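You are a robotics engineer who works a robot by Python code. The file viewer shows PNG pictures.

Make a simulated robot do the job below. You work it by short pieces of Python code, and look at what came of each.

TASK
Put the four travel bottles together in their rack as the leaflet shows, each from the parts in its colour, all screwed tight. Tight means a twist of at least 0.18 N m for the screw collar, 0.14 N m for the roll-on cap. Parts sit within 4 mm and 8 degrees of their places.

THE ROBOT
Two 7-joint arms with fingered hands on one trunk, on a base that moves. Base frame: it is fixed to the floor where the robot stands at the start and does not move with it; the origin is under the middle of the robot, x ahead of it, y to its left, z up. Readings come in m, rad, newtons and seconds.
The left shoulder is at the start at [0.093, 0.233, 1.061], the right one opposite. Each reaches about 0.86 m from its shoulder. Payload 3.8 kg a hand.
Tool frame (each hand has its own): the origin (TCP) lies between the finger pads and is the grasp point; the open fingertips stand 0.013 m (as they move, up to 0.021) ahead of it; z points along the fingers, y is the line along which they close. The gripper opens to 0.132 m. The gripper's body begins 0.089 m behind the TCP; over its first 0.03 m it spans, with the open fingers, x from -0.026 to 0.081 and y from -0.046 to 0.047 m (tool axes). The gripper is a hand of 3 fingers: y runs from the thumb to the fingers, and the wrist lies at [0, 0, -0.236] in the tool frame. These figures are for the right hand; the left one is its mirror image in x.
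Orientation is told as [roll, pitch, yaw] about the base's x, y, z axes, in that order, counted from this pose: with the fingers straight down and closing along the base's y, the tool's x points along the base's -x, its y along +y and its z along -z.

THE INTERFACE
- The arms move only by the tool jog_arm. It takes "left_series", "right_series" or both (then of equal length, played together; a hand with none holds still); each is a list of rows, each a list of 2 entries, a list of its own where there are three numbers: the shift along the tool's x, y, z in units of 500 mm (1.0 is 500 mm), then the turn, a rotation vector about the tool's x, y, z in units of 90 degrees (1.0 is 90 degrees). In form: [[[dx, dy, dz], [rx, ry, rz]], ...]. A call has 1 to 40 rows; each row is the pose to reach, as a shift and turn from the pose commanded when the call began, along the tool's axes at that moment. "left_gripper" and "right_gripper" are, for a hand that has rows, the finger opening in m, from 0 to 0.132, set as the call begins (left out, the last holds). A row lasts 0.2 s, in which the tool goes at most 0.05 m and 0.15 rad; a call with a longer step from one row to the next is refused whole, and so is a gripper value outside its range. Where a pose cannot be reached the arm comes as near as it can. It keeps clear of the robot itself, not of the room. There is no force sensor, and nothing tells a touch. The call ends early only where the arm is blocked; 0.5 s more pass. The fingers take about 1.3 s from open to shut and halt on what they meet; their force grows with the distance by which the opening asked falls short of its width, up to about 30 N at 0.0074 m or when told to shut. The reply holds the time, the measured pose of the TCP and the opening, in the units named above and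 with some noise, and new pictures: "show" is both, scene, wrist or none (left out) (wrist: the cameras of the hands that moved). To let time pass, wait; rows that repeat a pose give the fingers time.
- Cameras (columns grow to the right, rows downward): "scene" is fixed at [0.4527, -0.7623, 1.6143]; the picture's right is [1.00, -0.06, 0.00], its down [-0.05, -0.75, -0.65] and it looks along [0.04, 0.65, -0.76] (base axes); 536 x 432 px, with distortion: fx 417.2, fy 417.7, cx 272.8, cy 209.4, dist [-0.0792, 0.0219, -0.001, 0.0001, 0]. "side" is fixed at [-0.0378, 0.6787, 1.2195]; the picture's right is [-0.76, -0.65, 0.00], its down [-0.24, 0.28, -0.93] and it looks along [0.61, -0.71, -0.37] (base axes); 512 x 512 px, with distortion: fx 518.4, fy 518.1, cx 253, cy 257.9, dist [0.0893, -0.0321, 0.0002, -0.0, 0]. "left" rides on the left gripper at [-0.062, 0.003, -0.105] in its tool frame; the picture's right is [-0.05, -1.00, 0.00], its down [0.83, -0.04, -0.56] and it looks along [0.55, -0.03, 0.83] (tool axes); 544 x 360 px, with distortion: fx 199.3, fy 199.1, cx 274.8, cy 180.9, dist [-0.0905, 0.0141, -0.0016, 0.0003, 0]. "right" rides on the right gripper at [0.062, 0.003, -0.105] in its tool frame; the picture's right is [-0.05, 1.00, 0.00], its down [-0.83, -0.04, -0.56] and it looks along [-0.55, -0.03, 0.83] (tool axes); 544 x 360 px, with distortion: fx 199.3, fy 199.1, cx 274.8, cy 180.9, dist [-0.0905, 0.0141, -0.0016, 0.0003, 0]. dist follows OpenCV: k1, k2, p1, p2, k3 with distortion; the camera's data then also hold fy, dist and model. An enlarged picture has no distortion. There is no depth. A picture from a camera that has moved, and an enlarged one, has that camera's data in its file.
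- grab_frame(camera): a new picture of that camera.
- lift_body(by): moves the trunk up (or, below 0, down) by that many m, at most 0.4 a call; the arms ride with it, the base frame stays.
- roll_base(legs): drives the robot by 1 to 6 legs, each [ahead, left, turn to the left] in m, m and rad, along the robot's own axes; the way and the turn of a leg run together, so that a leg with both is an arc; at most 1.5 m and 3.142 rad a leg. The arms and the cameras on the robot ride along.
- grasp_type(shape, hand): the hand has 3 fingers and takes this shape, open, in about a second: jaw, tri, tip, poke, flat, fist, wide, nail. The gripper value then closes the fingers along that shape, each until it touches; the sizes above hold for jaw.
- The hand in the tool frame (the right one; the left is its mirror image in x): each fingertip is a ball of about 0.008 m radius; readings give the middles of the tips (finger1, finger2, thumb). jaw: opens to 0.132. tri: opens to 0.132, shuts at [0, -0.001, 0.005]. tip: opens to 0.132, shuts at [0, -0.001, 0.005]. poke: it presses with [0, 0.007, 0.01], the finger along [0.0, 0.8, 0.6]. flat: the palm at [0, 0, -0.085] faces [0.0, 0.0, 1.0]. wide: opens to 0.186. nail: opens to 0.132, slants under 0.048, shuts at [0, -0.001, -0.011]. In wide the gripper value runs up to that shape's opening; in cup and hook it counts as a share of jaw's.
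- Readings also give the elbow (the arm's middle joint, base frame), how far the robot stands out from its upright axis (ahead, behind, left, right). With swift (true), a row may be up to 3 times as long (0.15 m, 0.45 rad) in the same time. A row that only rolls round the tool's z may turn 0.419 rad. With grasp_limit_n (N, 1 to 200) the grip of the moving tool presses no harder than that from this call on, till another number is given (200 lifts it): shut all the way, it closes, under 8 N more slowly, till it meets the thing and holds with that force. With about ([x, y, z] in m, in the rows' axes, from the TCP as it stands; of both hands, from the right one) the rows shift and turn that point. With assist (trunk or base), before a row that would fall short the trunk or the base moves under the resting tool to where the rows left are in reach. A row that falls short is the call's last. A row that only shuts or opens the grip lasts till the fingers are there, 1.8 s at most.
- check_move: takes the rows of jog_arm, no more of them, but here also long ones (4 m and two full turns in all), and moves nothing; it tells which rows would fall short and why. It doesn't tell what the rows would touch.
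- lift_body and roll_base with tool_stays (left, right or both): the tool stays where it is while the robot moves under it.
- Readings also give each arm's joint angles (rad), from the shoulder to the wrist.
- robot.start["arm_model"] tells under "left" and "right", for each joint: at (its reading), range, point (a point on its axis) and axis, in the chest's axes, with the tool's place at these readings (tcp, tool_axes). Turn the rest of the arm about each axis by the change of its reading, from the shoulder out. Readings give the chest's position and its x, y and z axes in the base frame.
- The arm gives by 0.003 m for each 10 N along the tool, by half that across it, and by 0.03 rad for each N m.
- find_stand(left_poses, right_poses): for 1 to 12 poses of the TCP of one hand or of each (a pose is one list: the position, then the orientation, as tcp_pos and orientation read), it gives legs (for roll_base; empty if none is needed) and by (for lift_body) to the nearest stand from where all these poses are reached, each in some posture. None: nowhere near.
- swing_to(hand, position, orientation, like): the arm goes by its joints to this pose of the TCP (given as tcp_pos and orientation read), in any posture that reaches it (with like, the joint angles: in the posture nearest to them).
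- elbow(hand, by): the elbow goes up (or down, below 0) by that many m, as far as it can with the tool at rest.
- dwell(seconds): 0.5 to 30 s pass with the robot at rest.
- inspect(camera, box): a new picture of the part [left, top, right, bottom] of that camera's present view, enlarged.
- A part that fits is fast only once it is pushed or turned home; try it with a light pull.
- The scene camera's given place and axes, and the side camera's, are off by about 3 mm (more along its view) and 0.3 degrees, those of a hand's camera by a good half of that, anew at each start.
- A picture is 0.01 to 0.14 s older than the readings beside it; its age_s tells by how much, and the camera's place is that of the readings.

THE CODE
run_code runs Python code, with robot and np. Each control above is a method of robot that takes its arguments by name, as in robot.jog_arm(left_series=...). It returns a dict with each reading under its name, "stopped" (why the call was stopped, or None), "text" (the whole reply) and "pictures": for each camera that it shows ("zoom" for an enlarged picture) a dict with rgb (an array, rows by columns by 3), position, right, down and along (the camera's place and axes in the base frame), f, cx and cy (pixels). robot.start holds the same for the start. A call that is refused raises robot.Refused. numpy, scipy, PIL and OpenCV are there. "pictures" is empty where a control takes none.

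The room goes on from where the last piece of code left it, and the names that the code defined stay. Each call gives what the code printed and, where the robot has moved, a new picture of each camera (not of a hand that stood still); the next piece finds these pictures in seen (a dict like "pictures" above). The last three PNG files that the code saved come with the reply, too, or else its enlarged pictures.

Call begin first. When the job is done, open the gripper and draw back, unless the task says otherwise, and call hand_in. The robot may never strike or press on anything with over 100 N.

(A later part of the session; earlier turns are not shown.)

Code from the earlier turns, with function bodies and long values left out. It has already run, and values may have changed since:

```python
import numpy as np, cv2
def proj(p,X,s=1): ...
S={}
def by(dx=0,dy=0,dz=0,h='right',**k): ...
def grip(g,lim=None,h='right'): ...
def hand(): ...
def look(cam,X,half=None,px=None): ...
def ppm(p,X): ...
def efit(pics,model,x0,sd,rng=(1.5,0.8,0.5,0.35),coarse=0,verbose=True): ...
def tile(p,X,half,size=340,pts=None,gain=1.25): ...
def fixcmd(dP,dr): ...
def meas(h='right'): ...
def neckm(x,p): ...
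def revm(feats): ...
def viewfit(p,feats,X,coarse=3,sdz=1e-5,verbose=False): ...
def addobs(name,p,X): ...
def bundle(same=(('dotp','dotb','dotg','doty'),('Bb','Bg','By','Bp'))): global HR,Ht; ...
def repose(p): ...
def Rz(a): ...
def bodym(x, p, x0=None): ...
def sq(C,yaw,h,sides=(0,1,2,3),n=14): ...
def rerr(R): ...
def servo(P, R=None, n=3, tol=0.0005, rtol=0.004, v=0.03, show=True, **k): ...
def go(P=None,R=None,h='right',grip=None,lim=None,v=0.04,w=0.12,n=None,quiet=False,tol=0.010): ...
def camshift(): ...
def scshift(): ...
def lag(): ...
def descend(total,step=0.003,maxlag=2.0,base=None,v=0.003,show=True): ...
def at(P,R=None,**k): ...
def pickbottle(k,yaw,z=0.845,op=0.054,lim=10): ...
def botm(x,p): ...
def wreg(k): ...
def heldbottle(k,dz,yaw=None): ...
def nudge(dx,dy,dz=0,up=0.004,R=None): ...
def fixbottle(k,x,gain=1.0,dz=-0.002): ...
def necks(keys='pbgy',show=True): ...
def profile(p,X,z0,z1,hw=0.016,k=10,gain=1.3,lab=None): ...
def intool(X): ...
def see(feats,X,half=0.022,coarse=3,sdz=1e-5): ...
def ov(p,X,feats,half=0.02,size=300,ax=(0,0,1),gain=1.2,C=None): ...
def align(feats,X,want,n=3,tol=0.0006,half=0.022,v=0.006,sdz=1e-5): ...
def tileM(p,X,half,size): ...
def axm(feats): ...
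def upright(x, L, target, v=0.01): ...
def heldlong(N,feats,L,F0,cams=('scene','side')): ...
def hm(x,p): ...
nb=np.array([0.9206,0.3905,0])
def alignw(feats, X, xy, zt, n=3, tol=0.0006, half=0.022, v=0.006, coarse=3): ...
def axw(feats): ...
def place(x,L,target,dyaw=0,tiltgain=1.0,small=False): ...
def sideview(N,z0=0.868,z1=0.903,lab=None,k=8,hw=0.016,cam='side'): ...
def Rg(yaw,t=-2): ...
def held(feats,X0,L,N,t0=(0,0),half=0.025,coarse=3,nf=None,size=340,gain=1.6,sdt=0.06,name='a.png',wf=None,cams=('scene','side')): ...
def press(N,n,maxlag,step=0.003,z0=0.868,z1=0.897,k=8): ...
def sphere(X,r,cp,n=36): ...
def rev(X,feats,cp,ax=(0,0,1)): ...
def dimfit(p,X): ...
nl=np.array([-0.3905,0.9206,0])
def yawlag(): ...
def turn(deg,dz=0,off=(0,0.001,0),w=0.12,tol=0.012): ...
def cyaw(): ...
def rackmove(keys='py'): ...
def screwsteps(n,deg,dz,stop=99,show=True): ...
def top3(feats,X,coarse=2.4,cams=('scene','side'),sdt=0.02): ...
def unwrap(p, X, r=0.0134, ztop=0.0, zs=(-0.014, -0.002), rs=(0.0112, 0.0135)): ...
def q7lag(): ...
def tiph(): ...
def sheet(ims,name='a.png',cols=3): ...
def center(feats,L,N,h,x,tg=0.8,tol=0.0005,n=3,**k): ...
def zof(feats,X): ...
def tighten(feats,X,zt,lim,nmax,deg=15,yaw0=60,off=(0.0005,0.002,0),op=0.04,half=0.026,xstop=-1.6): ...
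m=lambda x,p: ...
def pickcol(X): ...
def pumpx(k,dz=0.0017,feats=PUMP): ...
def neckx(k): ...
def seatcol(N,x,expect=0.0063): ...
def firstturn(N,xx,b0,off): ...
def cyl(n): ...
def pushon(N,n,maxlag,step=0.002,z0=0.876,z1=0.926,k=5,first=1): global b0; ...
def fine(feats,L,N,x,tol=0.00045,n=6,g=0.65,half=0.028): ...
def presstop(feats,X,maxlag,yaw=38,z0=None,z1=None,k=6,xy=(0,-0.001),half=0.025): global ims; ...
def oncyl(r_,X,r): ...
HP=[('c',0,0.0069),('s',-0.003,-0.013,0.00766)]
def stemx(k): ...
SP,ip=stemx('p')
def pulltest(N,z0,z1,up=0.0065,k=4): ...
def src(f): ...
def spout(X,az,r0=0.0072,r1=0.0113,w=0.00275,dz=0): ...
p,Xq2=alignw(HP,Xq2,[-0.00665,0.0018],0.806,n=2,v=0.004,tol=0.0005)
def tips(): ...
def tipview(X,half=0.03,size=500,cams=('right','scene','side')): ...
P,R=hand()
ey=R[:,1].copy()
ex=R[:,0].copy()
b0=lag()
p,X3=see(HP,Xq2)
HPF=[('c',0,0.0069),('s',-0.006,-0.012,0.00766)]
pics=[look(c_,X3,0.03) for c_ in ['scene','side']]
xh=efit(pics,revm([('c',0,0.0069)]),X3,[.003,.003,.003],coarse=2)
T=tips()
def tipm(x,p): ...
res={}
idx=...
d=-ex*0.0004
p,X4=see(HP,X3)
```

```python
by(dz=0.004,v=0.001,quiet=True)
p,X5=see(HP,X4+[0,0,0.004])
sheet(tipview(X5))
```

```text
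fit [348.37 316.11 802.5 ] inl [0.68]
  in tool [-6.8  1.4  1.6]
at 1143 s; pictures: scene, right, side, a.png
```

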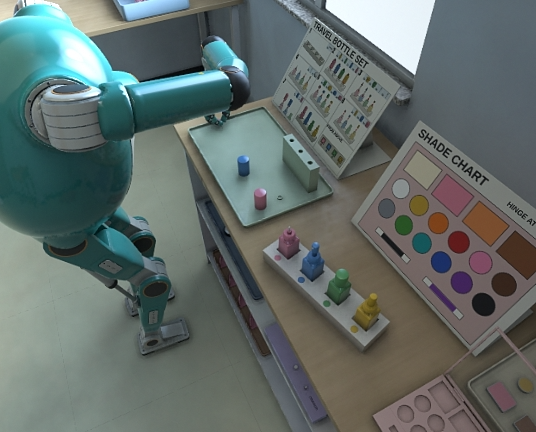

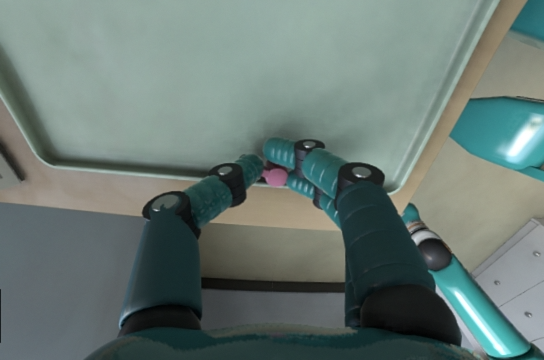

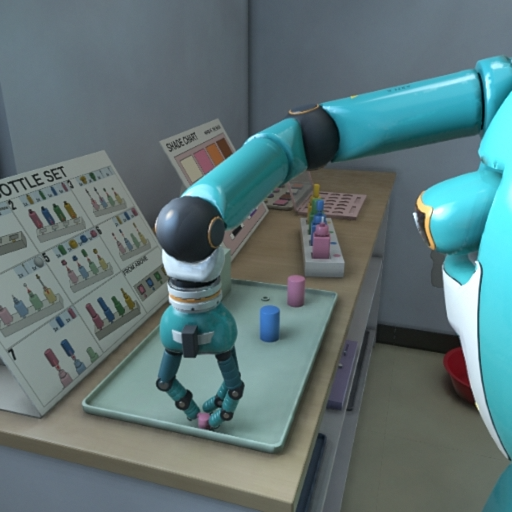

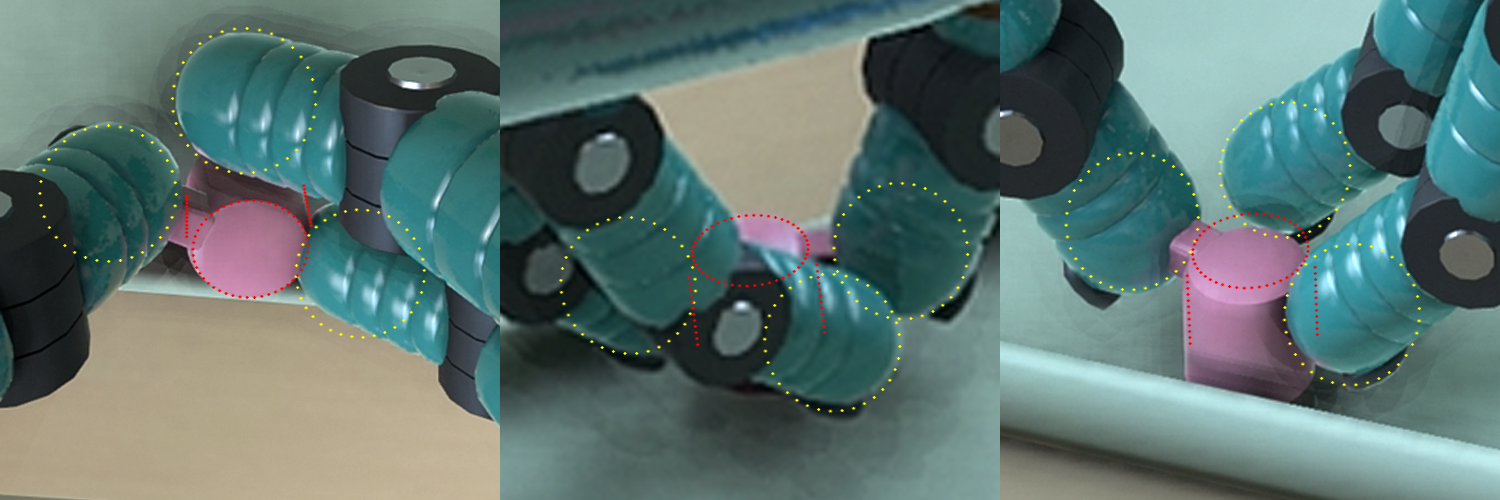

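```python
d=-nl*0.02
by(d[0],d[1],0.001,v=0.005,quiet=True)
d=-nl*0.07+nb*0.01
by(d[0],d[1],0.0,v=0.015,quiet=True)
P,R=hand(); X6=P+R@np.array([-0.0068,0.0014,0.0025])
HPS=[('c',0,0.0069),('s',-0.007,-0.014,0.00766),('f',-0.0155,0.00766)]
pics=[look(c_,X6-[0,0,0.008],0.025) for c_ in ['scene','side']]
x=efit(pics[1:],axm(HPS),np.r_[X6,0,0],[.002,.002,.002,.1,.1],coarse=2)
sheet([tile(p,X6-[0,0,0.008],0.025,500,axm(HPS)(x,p)[0]) for p in pics+[look('right',X6,0.025)]])
```

```text
fit [391.53 240.5  803.58 -26.91  48.64] inl [0.66]
at 1147 s; pictures: scene, right, side, a.png
```

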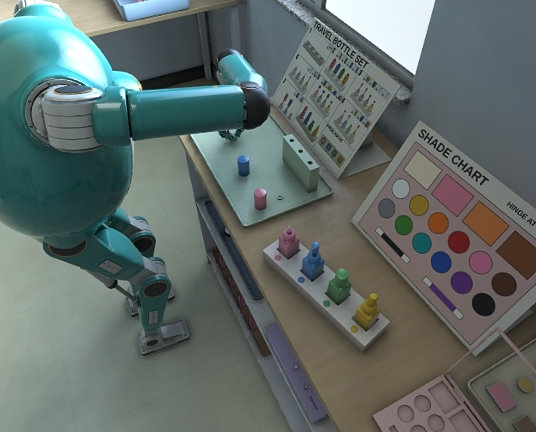

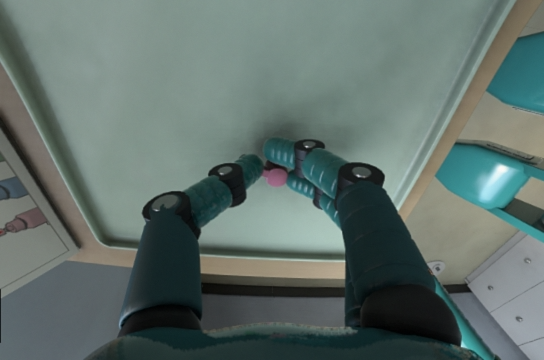

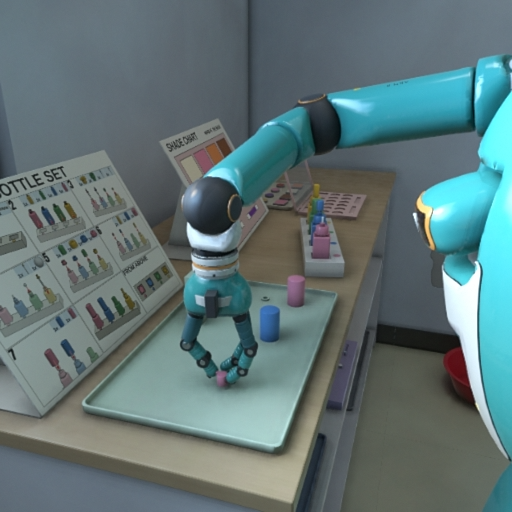

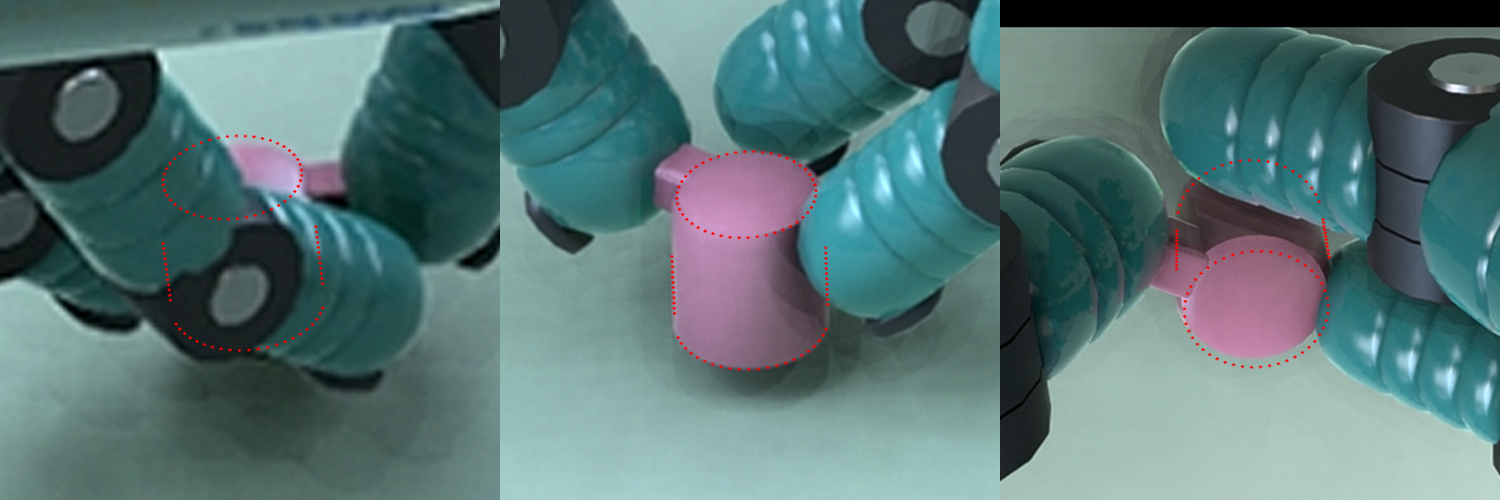

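```python
b0=lag(); ims=[]
for i in range(3):
    by(dz=-0.0018,v=0.001,quiet=True); print(lag()-b0)
    p=look('side',X6-[0,0,0.01],0.025); x=efit([p],axm(HPS),np.r_[x[:2],x[2]-0.0015,x[3:5]],[.0003,.0003,.002,.05,.05],coarse=0)
    ims.append(tile(p,X6-[0,0,0.01],0.025,400,axm(HPS)(x,p)[0]))
sheet(ims)
```

```text
[-1.2027  0.1238 -1.2119]
fit [391.49 240.55 801.49 -37.73  36.09] inl [0.67]
[-0.4123  0.2142  0.0615]
fit [391.61 240.73 800.24 -38.34  24.66] inl [0.7]
[-0.9874 -1.2167 -0.5924]
fit [390.61 240.7  798.91 -22.66  27.95] inl [0.73]
at 1149 s; pictures: scene, right, side, a.png
```

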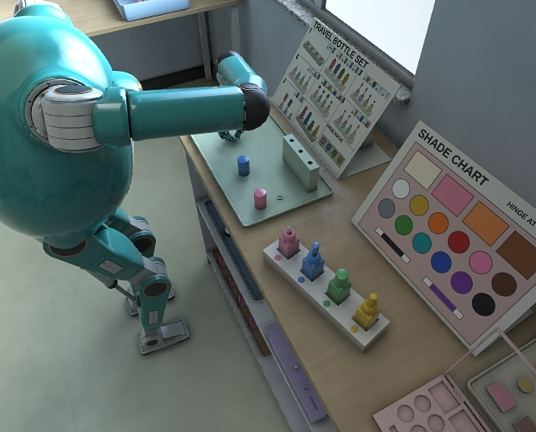

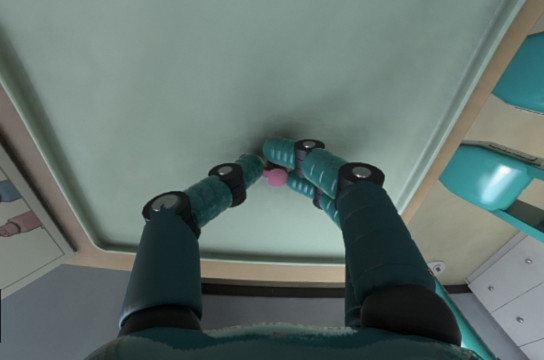

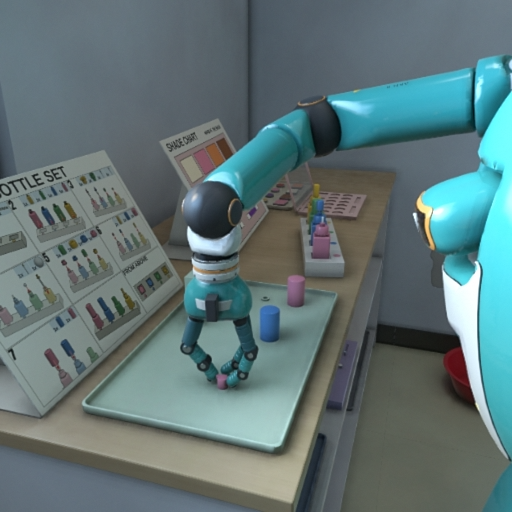

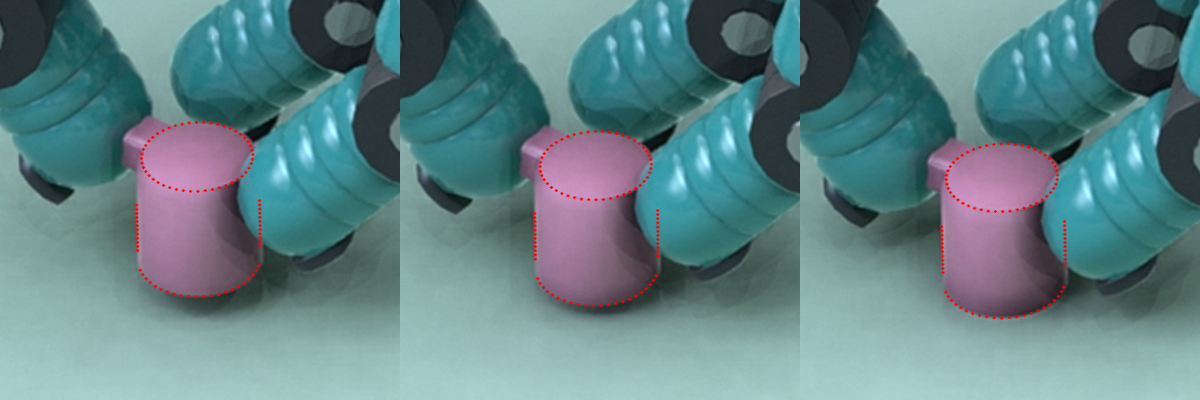

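```python
by(dz=-0.0006,v=0.001,quiet=True)
grip(0.03,4)
by(dz=0.03,v=0.008,quiet=True)
Xq=np.array([0.391,0.2405,0.7985])
x,pics=top3(HPS,Xq); Xq=x[:3].copy()
at([Xq[0],Xq[1],0.83],Rg(32))
p,X2=see(HP,Xq)
sheet([tile(q,Xq,0.02,400,axm(HPS)(x,q)[0]) for q in pics]+[tile(p,X2,0.02,400,[(rev(X2,HP,p['position'])[0],(255,0,0)),(spout(X2,5),(0,0,255))])])
```

```text
open 0.0297 [[0.0116, 0.0219, 0.0049], [-0.0115, 0.0229, 0.0047], [0.0005, -0.0237, 0.0035]]
fit [391.3  239.48 797.99 -21.61  14.2 ] inl [0.86, 0.76]
fit [390.64 239.67 797.99] inl [0.82]
  in tool [-0.1 -1.2 30.8]
at 1156 s; pictures: scene, right, side, a.png
```

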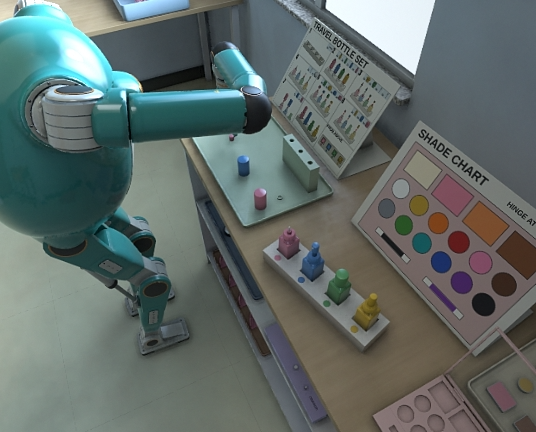

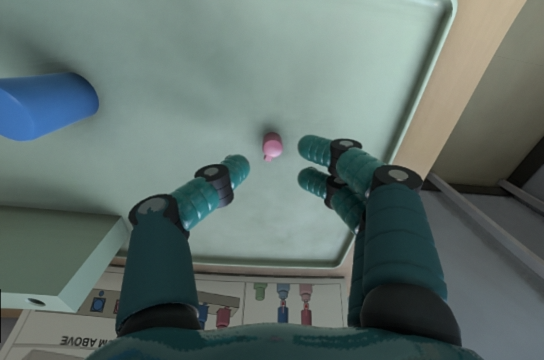

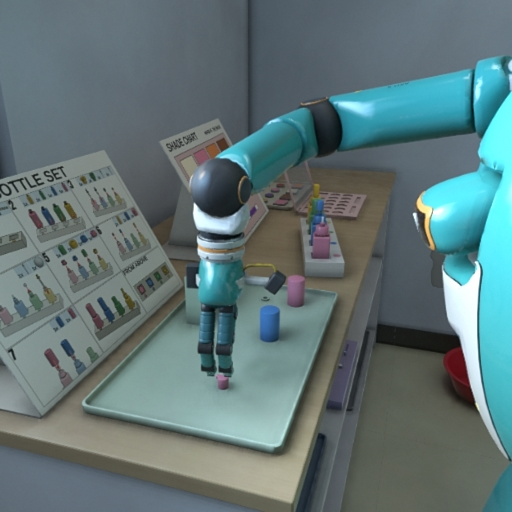

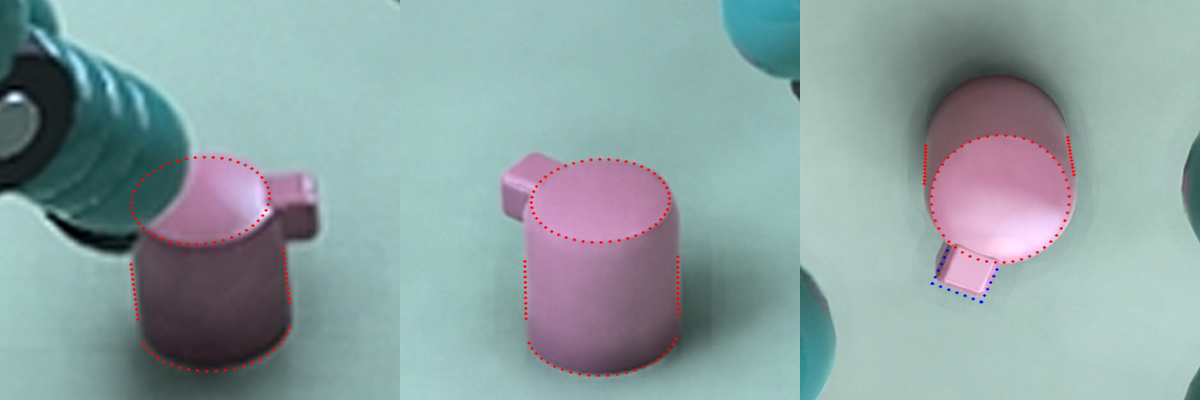

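```python
grip(0.024,6)
p,X2=alignw(HP,X2,[0,0.003],0.808,n=2)
p,X2=alignw(HP,X2,[0,0.003],0.8003,n=2,v=0.003)
print(np.array(tips()),lag())
sheet(tipview(X2))
```

```text
open 0.0235 [[0.0126, 0.0203, 0.0049], [-0.012, 0.0187, 0.0045], [0.0002, -0.0205, 0.0039]]
fit [390.97 239.6  797.99] inl [0.83]
  in tool [-0.3 -1.5 30.8]
   e [  2.1  -2.7 -22. ]
fit [389.68 239.43 797.99] inl [0.88]
  in tool [1.5 3.2 8.3]
   e [-1.5 -0.4  0.7]
fit [389.35 238.57 797.99] inl [0.86]
  in tool [0.4 3.2 7.9]
   e [-0.6  0.1  1. ]
fit [389.3  238.58 797.99] inl [0.88]
  in tool [0.5 3.2 7.9]
   e [-0.6  0.1 -6.7]
fit [389.78 238.92 797.99] inl [0.88]
  in tool [-1.9  2.3  2.2]
   e [ 1.9  0.4 -1.3]
fit [389.42 238.71 797.98] inl [0.85]
  in tool [0.7 3.7 0.8]
   e [-1.   0.2  0. ]
[[0.3704 0.2466 0.7945]
 [0.3915 0.2596 0.794 ]
 [0.4025 0.2185 0.7941]] [-0.7227 -0.5128 -1.4502]
at 1163 s; pictures: scene, right, side, a.png
```

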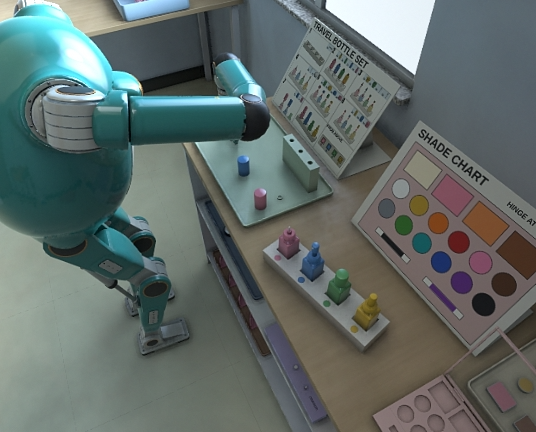

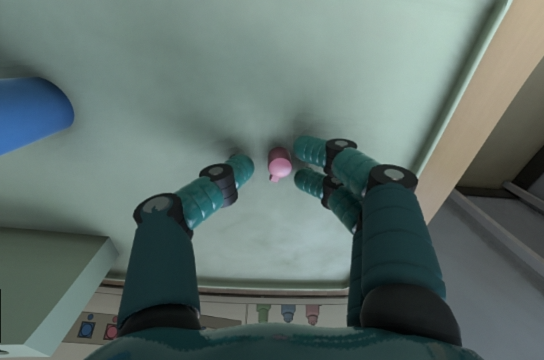

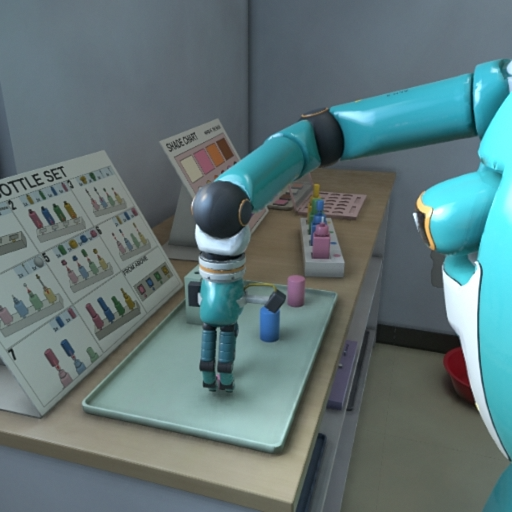

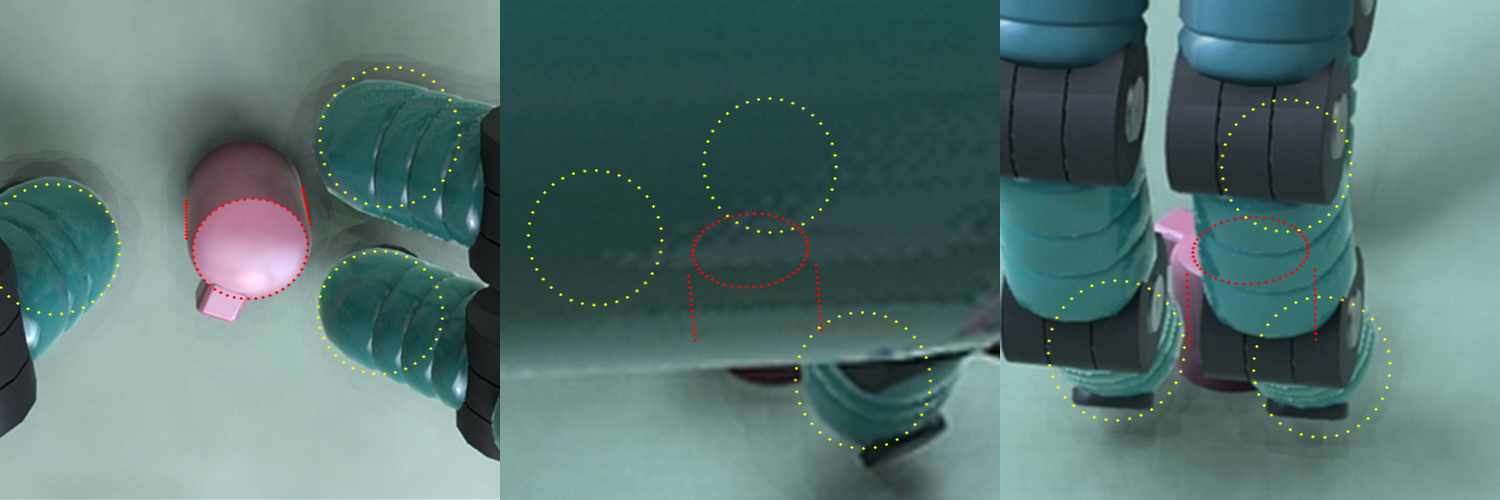

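```python
grip(0.0,8)
robot.dwell(seconds=0.5)
p,X3=see(HP,X2); i1=tile(p,X3,0.02,450,[(rev(X3,HP,p['position'])[0],(255,0,0)),(spout(X3,5),(0,0,255))])
by(dz=0.015,v=0.003,quiet=True)
p,X3=see(HP,X3+[0,0,0.015]); i2=tile(p,X3,0.02,450,[(rev(X3,HP,p['position'])[0],(255,0,0)),(spout(X3,5),(0,0,255))])
TH=intool(X3); print(TH,S['right_fingertips'],cyaw())
sheet([i1,i2])
```

```text
open 0.0069 [[0.0119, 0.0109, 0.005], [-0.0115, 0.0092, 0.0039], [-0.0003, -0.0113, 0.0041]]
fit [389.28 238.91 797.98] inl [0.62]
  in tool [0.7 3.9 0.8]
fit [389.33 240.05 812.98] inl [0.58]
  in tool [0.5 3.9 1.1]
[0.0005 0.0039 0.0011] [[0.0119, 0.0109, 0.005], [-0.0115, 0.0095, 0.0041], [-0.0005, -0.0114, 0.0041]] 32.00000000000004
at 1167 s; pictures: scene, right, side, a.png
```

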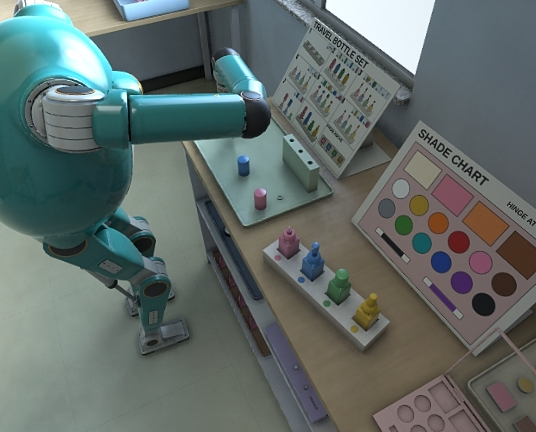

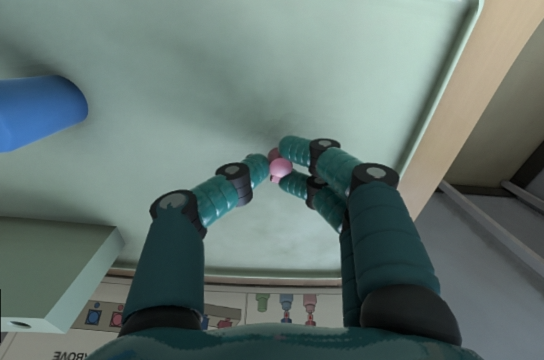

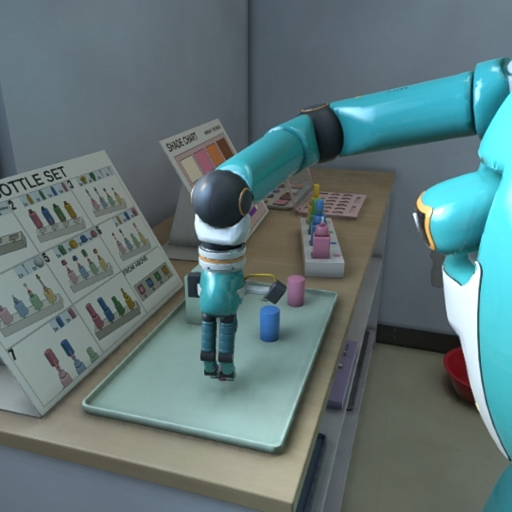

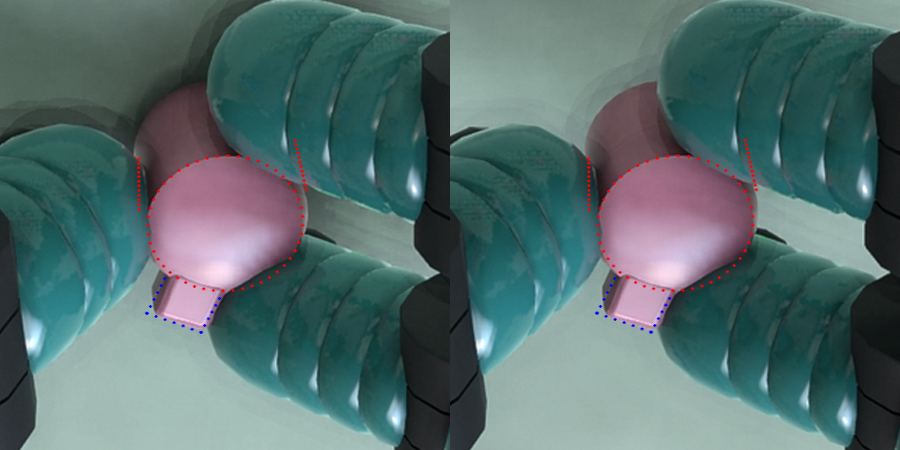

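```python
by(dz=0.15,v=0.03,quiet=True)
at([0.48,-0.05,0.97],Rg(-45))
at([SP[0],SP[1],0.96],Rg(-118))
P,R=hand(); off=R@TH
at([SP[0]-off[0],SP[1]-off[1],0.9275],v=0.01)
P,R=hand(); X0=P+R@TH
HPH=[('f',0,0.0069),('s',-0.008,-0.014,0.00766),('f',-0.0152,0.00766)]
HPW=[('c',0,0.0069),('f',-0.0152,0.00766)]
x=held(HPH,X0,0.0152,SP,size=500,half=0.022,sdt=0.08,wf=HPW,nf=[('c',0,0.002)])
```

```text
fit [ 524.96 -209.14  923.7    38.49 -195.59] inl [0.53, 0.65]
fit [ 524.05 -205.69  923.42   45.1  -115.47] inl [0.5]
fit [ 524.88 -209.02  923.85   39.17 -168.52   -0.49    4.27    1.23] inl [0.54, 0.56, 0.6]
  bottom-target [-1.4 -2.   7.8] top-target [-0.8 -4.5 22.8] tilt [ 2.2 -9.7] intool [0.5 3.8 0.8]
at 1177 s; pictures: scene, right, side, a.png
```

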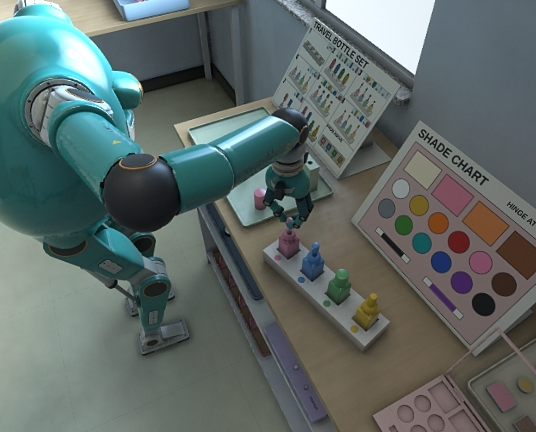

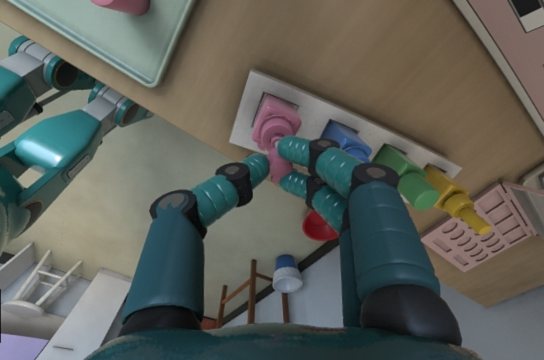

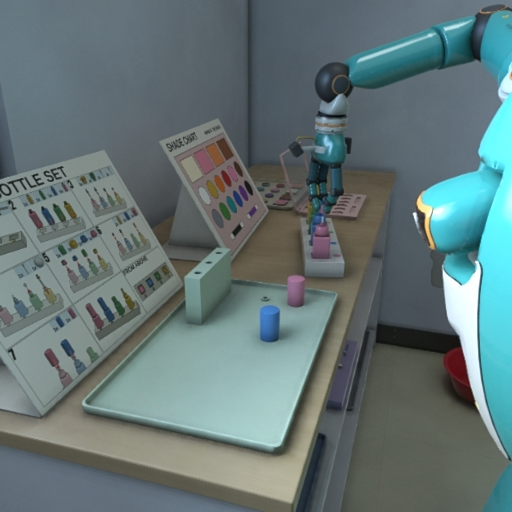

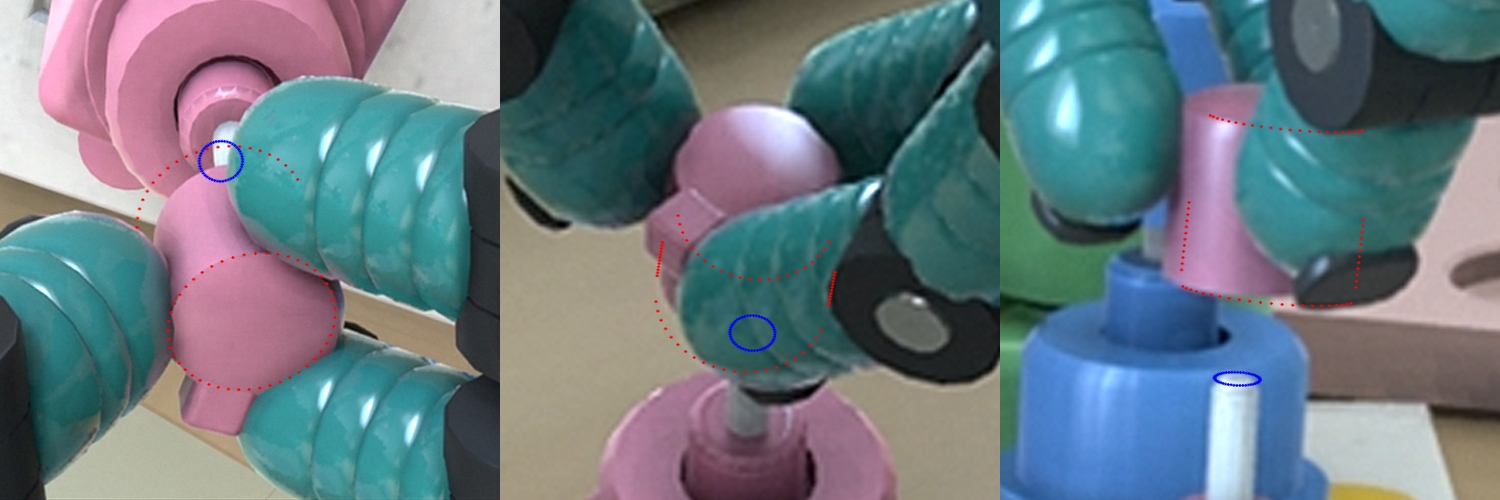

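```python
from scipy import ndimage as ndi
def pinkd(p):
    if 'pd' not in p:
        a=cv2.GaussianBlur(p['rgb'],(0,0),1.0).astype(int); m=(a[...,0]-a[...,1]>14)&(a[...,2]-a[...,1]>2); p['pd']=ndi.distance_transform_edt(~m)
    return p['pd']
def vismask(p,P,tol=0.8):
    uv=proj(p,P); d=ndi.map_coordinates(pinkd(p),[uv[:,1],uv[:,0]],order=1,mode='nearest'); return d<tol*ppm(p,P.mean(0))
FE={'scene':[('c',0,0.0069),('s',-0.007,-0.014,0.00766),('f',-0.0152,0.00766)],'side':[('c',0,0.0069),('s',-0.002,-0.0145,0.00766),('f',-0.0152,0.00766)],'right':[('c',0,0.0069),('s',-0.007,-0.014,0.00766),('f',-0.0152,0.00766)]}
def hfit(pics,x0,sd,rngs=((1.5,1.0),(0.8,0.5),(0.5,0.35)),tols=(2.0,0.8,0.5)):
    x=np.array(x0,float)
    for rng,tol in zip(rngs,tols):
        M={id(p):vismask(p,axm(FE[p['cam']])(x,p)[0],tol) for p in pics}
        def m(x,p):
            P,T=axm(FE[p['cam']])(x,p); return P[M[id(p)]],T[M[id(p)]]
        x=efit(pics,m,x,sd,rng=rng,verbose=(tol==tols[-1]))
    return x,m
C=np.r_[SP[:2],0.915]
pics=[look(c_,C,0.022) for c_ in ['scene','side']]
P,R=hand(); X0=P+R@TH; print(X0)
x,m=hfit(pics,np.r_[0.526,-0.204,0.9255,0,-0.08],[.003,.003,.003,.08,.08])
pw=look('right',C,0.022)
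xw,mw=hfit([pw],np.r_[X0,0.0,-0.05],[.003,.003,.0005,.08,.08])
print(np.degrees(x[3:]),np.degrees(xw[3:]))
sheet([tile(pw,C,0.022,500,mw(xw,pw)[0],1.5)]+[tile(p,C,0.022,500,m(x,p)[0],1.5) for p in pics])
```

```text
[ 0.5245 -0.2048  0.9248]
fit [ 525.87 -204.78  925.91   18.82  -37.37] inl [0.5, 0.8]
fit [ 524.46 -204.87  925.83    8.67  -27.51] inl [0.72]
[ 1.0786 -2.1414] [ 0.497  -1.5761]
at 1177 s; pictures: a.png
```

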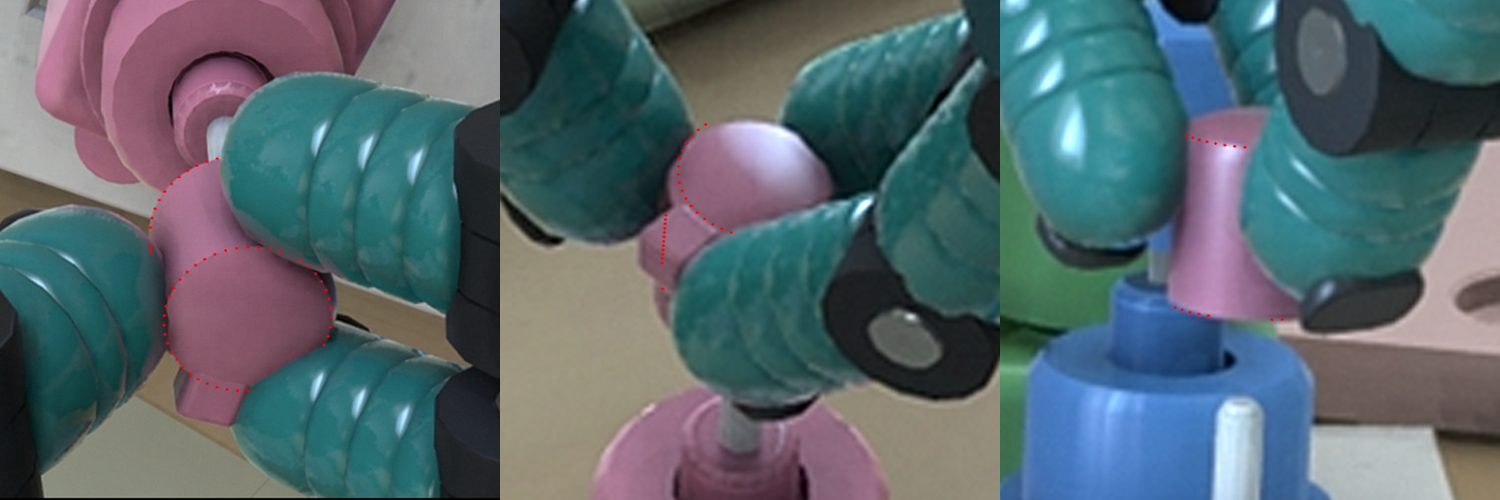

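```python
by(dz=0.004,quiet=True)
views=[]
for yw in [-82,-20,42]:
    turn(yw-cyaw(),off=TH,w=0.3)
    P,R=hand(); X0=P+R@TH; C=X0-[0,0,0.008]
    views.append((R.copy(),X0,[look(c_,C,0.02) for c_ in ['scene','side']]))
sheet([tile(v[2][j],v[1]-[0,0,0.008],0.018,480,None,1.5) for j in (0,1) for v in views])
```

```text
at 1181 s; pictures: scene, right, side, a.png
```

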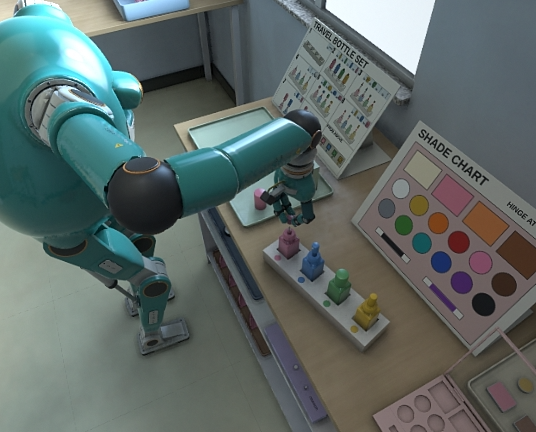

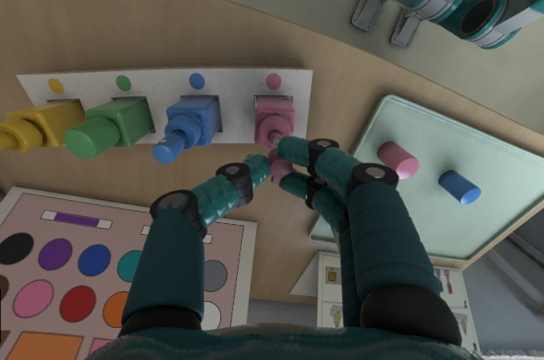

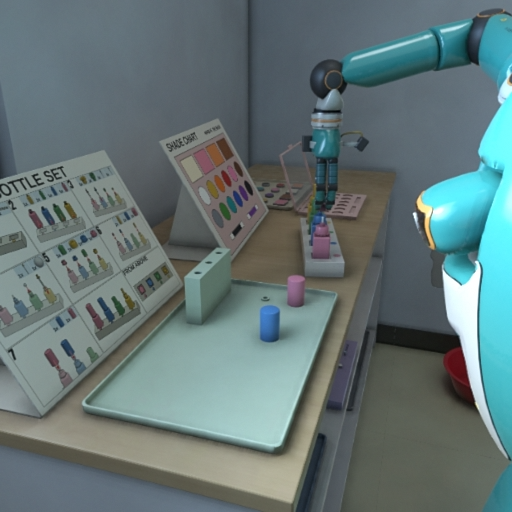

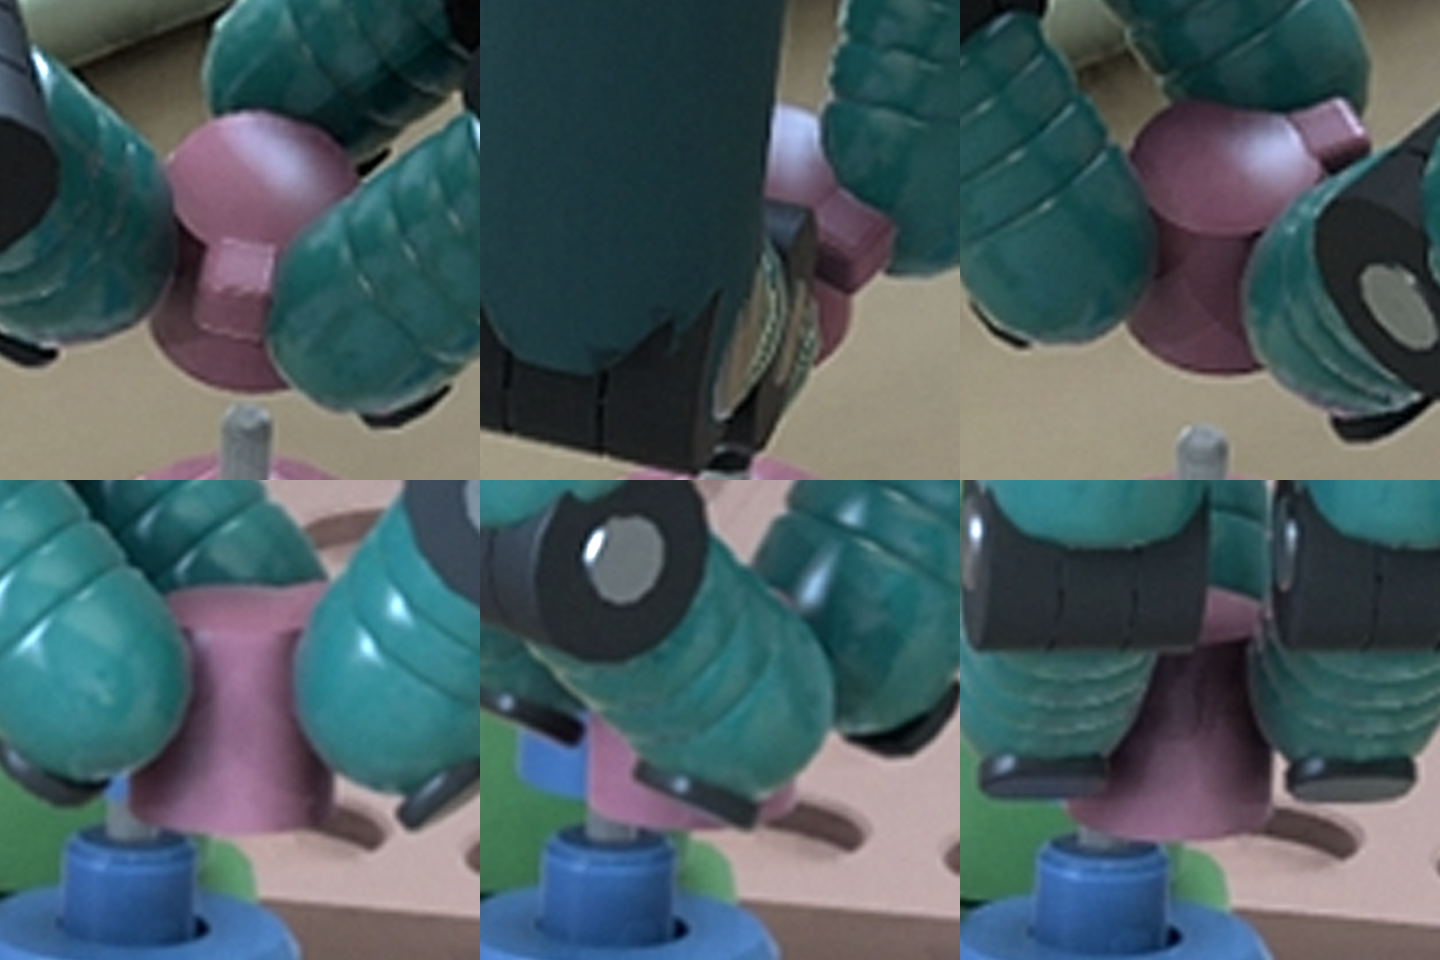

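```python
allv=[(Rg(-118),np.array([0.5245,-0.2048,0.9248]),pics+[pw])]+views
FE['scene']=[('c',0,0.0072),('s',-0.007,-0.014,0.00766),('f',-0.0152,0.00766)]; FE['side']=[('f',0,0.0072),('s',-0.002,-0.0145,0.00766),('f',-0.0152,0.00766)]; FE['right']=[('c',0,0.0072),('f',-0.0152,0.00766)]
plist=[];info={}
for i,(R,X0,ps) in enumerate(allv):
    for p in ps:
        if i==2 and p['cam']=='scene': continue
        k=i if p['cam']!='right' else 4
        info[id(p)]=(k,R,X0); plist.append(p)
def mm(x,p):
    k,R,X0=info[id(p)]; ex=R[:,0].copy();ex[2]=0;ex/=np.linalg.norm(ex); ey=np.cross([0,0,-1.],ex)
    ax=ex*x[0]+ey*x[1]+[0,0,1]
    return rev(X0+x[2+3*k:5+3*k],FE[p['cam']],p['position'],ax)
x=np.r_[-0.08,-0.02,[0.001,0,0.001]*4,0,0,0]
for rng,tol in zip(((1.5,1.0),(0.8,0.5),(0.5,0.35)),(2.0,0.8,0.5)):
    M={id(p):vismask(p,mm(x,p)[0],tol) for p in plist}
    def m(x,p):
        P,T=mm(x,p); return P[M[id(p)]],T[M[id(p)]]
    x=efit(plist,m,x,[.06,.06]+[.002]*14+[.0005],rng=rng)
print(np.degrees(x[:2]))
sheet([tile(p,info[id(p)][2]-[0,0,0.008],0.016,370,mm(x,p)[0],1.5) for p in plist],cols=4)
```

```text
fit [-52.46  39.55   0.94  -1.08   0.74   0.54   0.38   0.28   2.46   0.77   0.5    1.65   0.87  -0.09  -0.92  -2.09  -2.96] inl [0.56, 0.69, 0.56, 0.42, 0.71, 0.68, 0.68, 0.77]
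fit [-47.42  42.8    0.87  -1.03   0.73   0.76  -0.19   0.1    2.67   1.1    0.55   1.68   0.85  -0.16  -0.86  -1.98  -2.66] inl [0.55, 0.87, 0.73, 0.35, 0.75, 1.0, 0.88, 0.86]
fit [-47.47  45.66   0.84  -1.11   0.75  -0.04   0.02   0.4    2.59   1.02   0.49   1.33   0.79  -0.03  -0.87  -1.97  -2.63] inl [0.52, 0.8, 0.9, 0.26, 0.76, 0.91, 0.79, 0.7]
[-2.72    2.6164]
at 1181 s; pictures: a.png
```

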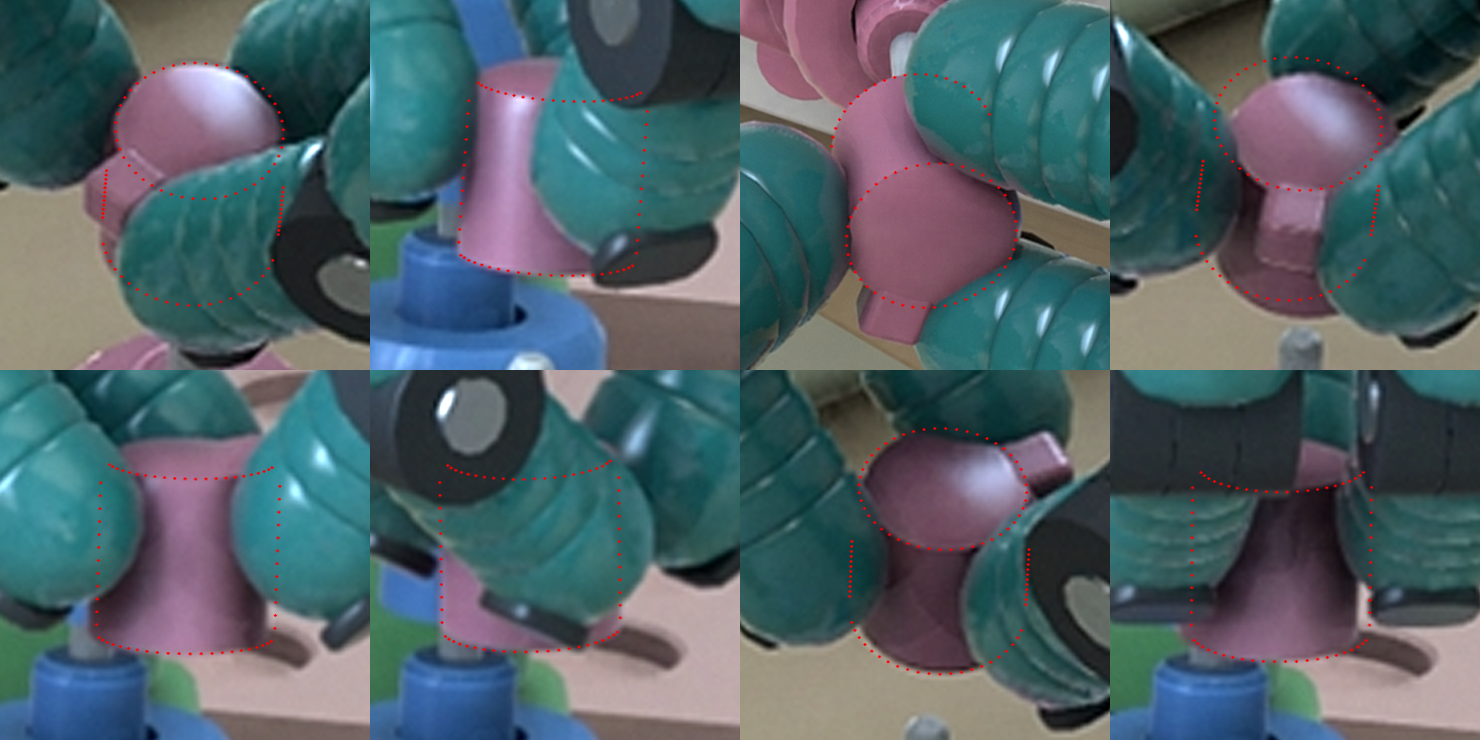

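```python
turn(-118-cyaw(),off=TH,w=0.3)
P,R=hand(); X0=P+R@TH
ex=R[:,0].copy();ex[2]=0;ex/=np.linalg.norm(ex); ey=np.cross([0,0,-1.],ex)
t=ex*np.radians(-4)+ey*np.radians(1.5)
x=np.r_[X0+[0.001,0,0.0005],t[:2]]
place(x,0.0152,SP+[0,0,0.005])
P,R=hand(); X0=P+R@TH
C=np.r_[SP[:2],0.910]
pics=[look(c_,C,0.02) for c_ in ['scene','side']]; pw=look('right',C,0.02)
x=np.r_[SP[:2],0.9213,0,0]
sheet([tile(p,C,0.018,520,[(axm(FE[p['cam']])(x,p)[0],(255,0,0)),(rev(SP,[('c',0,0.002),('s',0,-0.008,0.002)],p['position'])[0],(0,0,255))],1.5) for p in [pw]+pics])
```

```text
at 1185 s; pictures: scene, right, side, a.png
```

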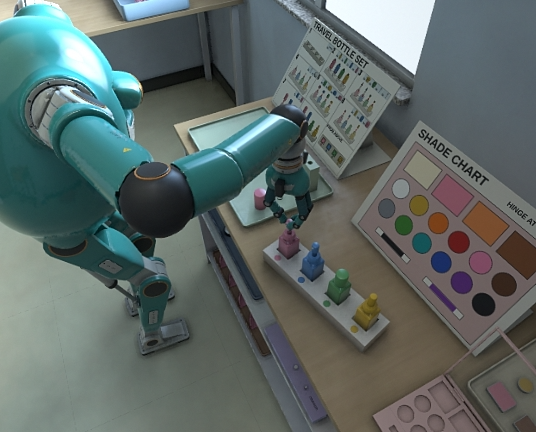

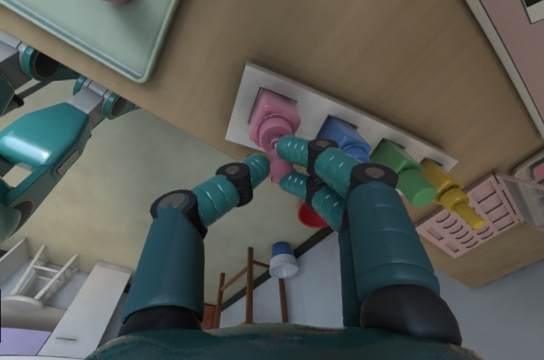

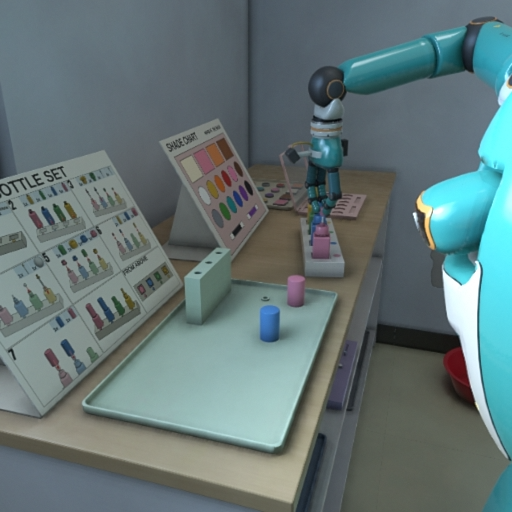

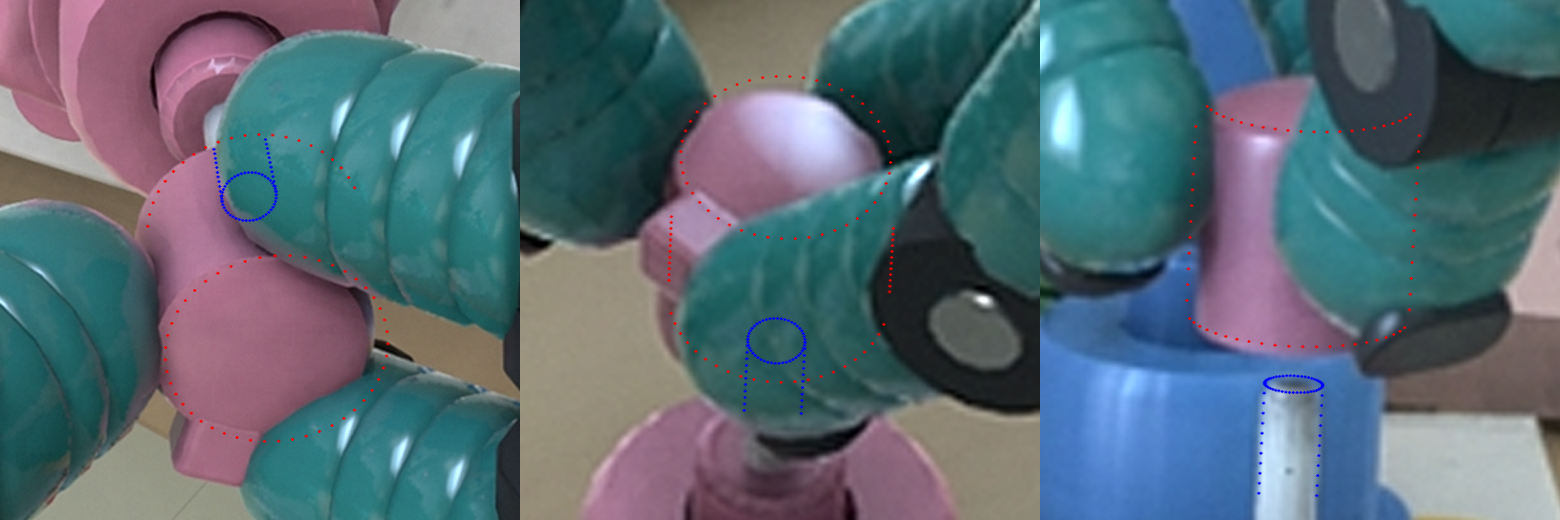

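```python
FE['scene'][0]=('c',0,0.0069);FE['side'][0]=('f',0,0.0069);FE['right'][0]=('c',0,0.0069)
def chk(zb,size=520):
    global pics,pw
    C=np.r_[SP[:2],zb+0.004]
    pics=[look(c_,C,0.02) for c_ in ['scene','side']]; pw=look('right',C,0.02)
    x=np.r_[SP[:2],zb+0.0152,0,0]
    sheet([tile(p,C,0.016,size,[(axm(FE[p['cam']])(x,p)[0],(255,0,0)),(rev(SP,[('c',0,0.002),('s',0,-0.008,0.002)],p['position'])[0],(0,0,255))],1.5) for p in [pw]+pics])
by(0.0004,0.00035,0,quiet=True); by(dz=-0.0028,v=0.001,quiet=True)
chk(0.9030)
```

```text
at 1187 s; pictures: scene, side, a.png
```

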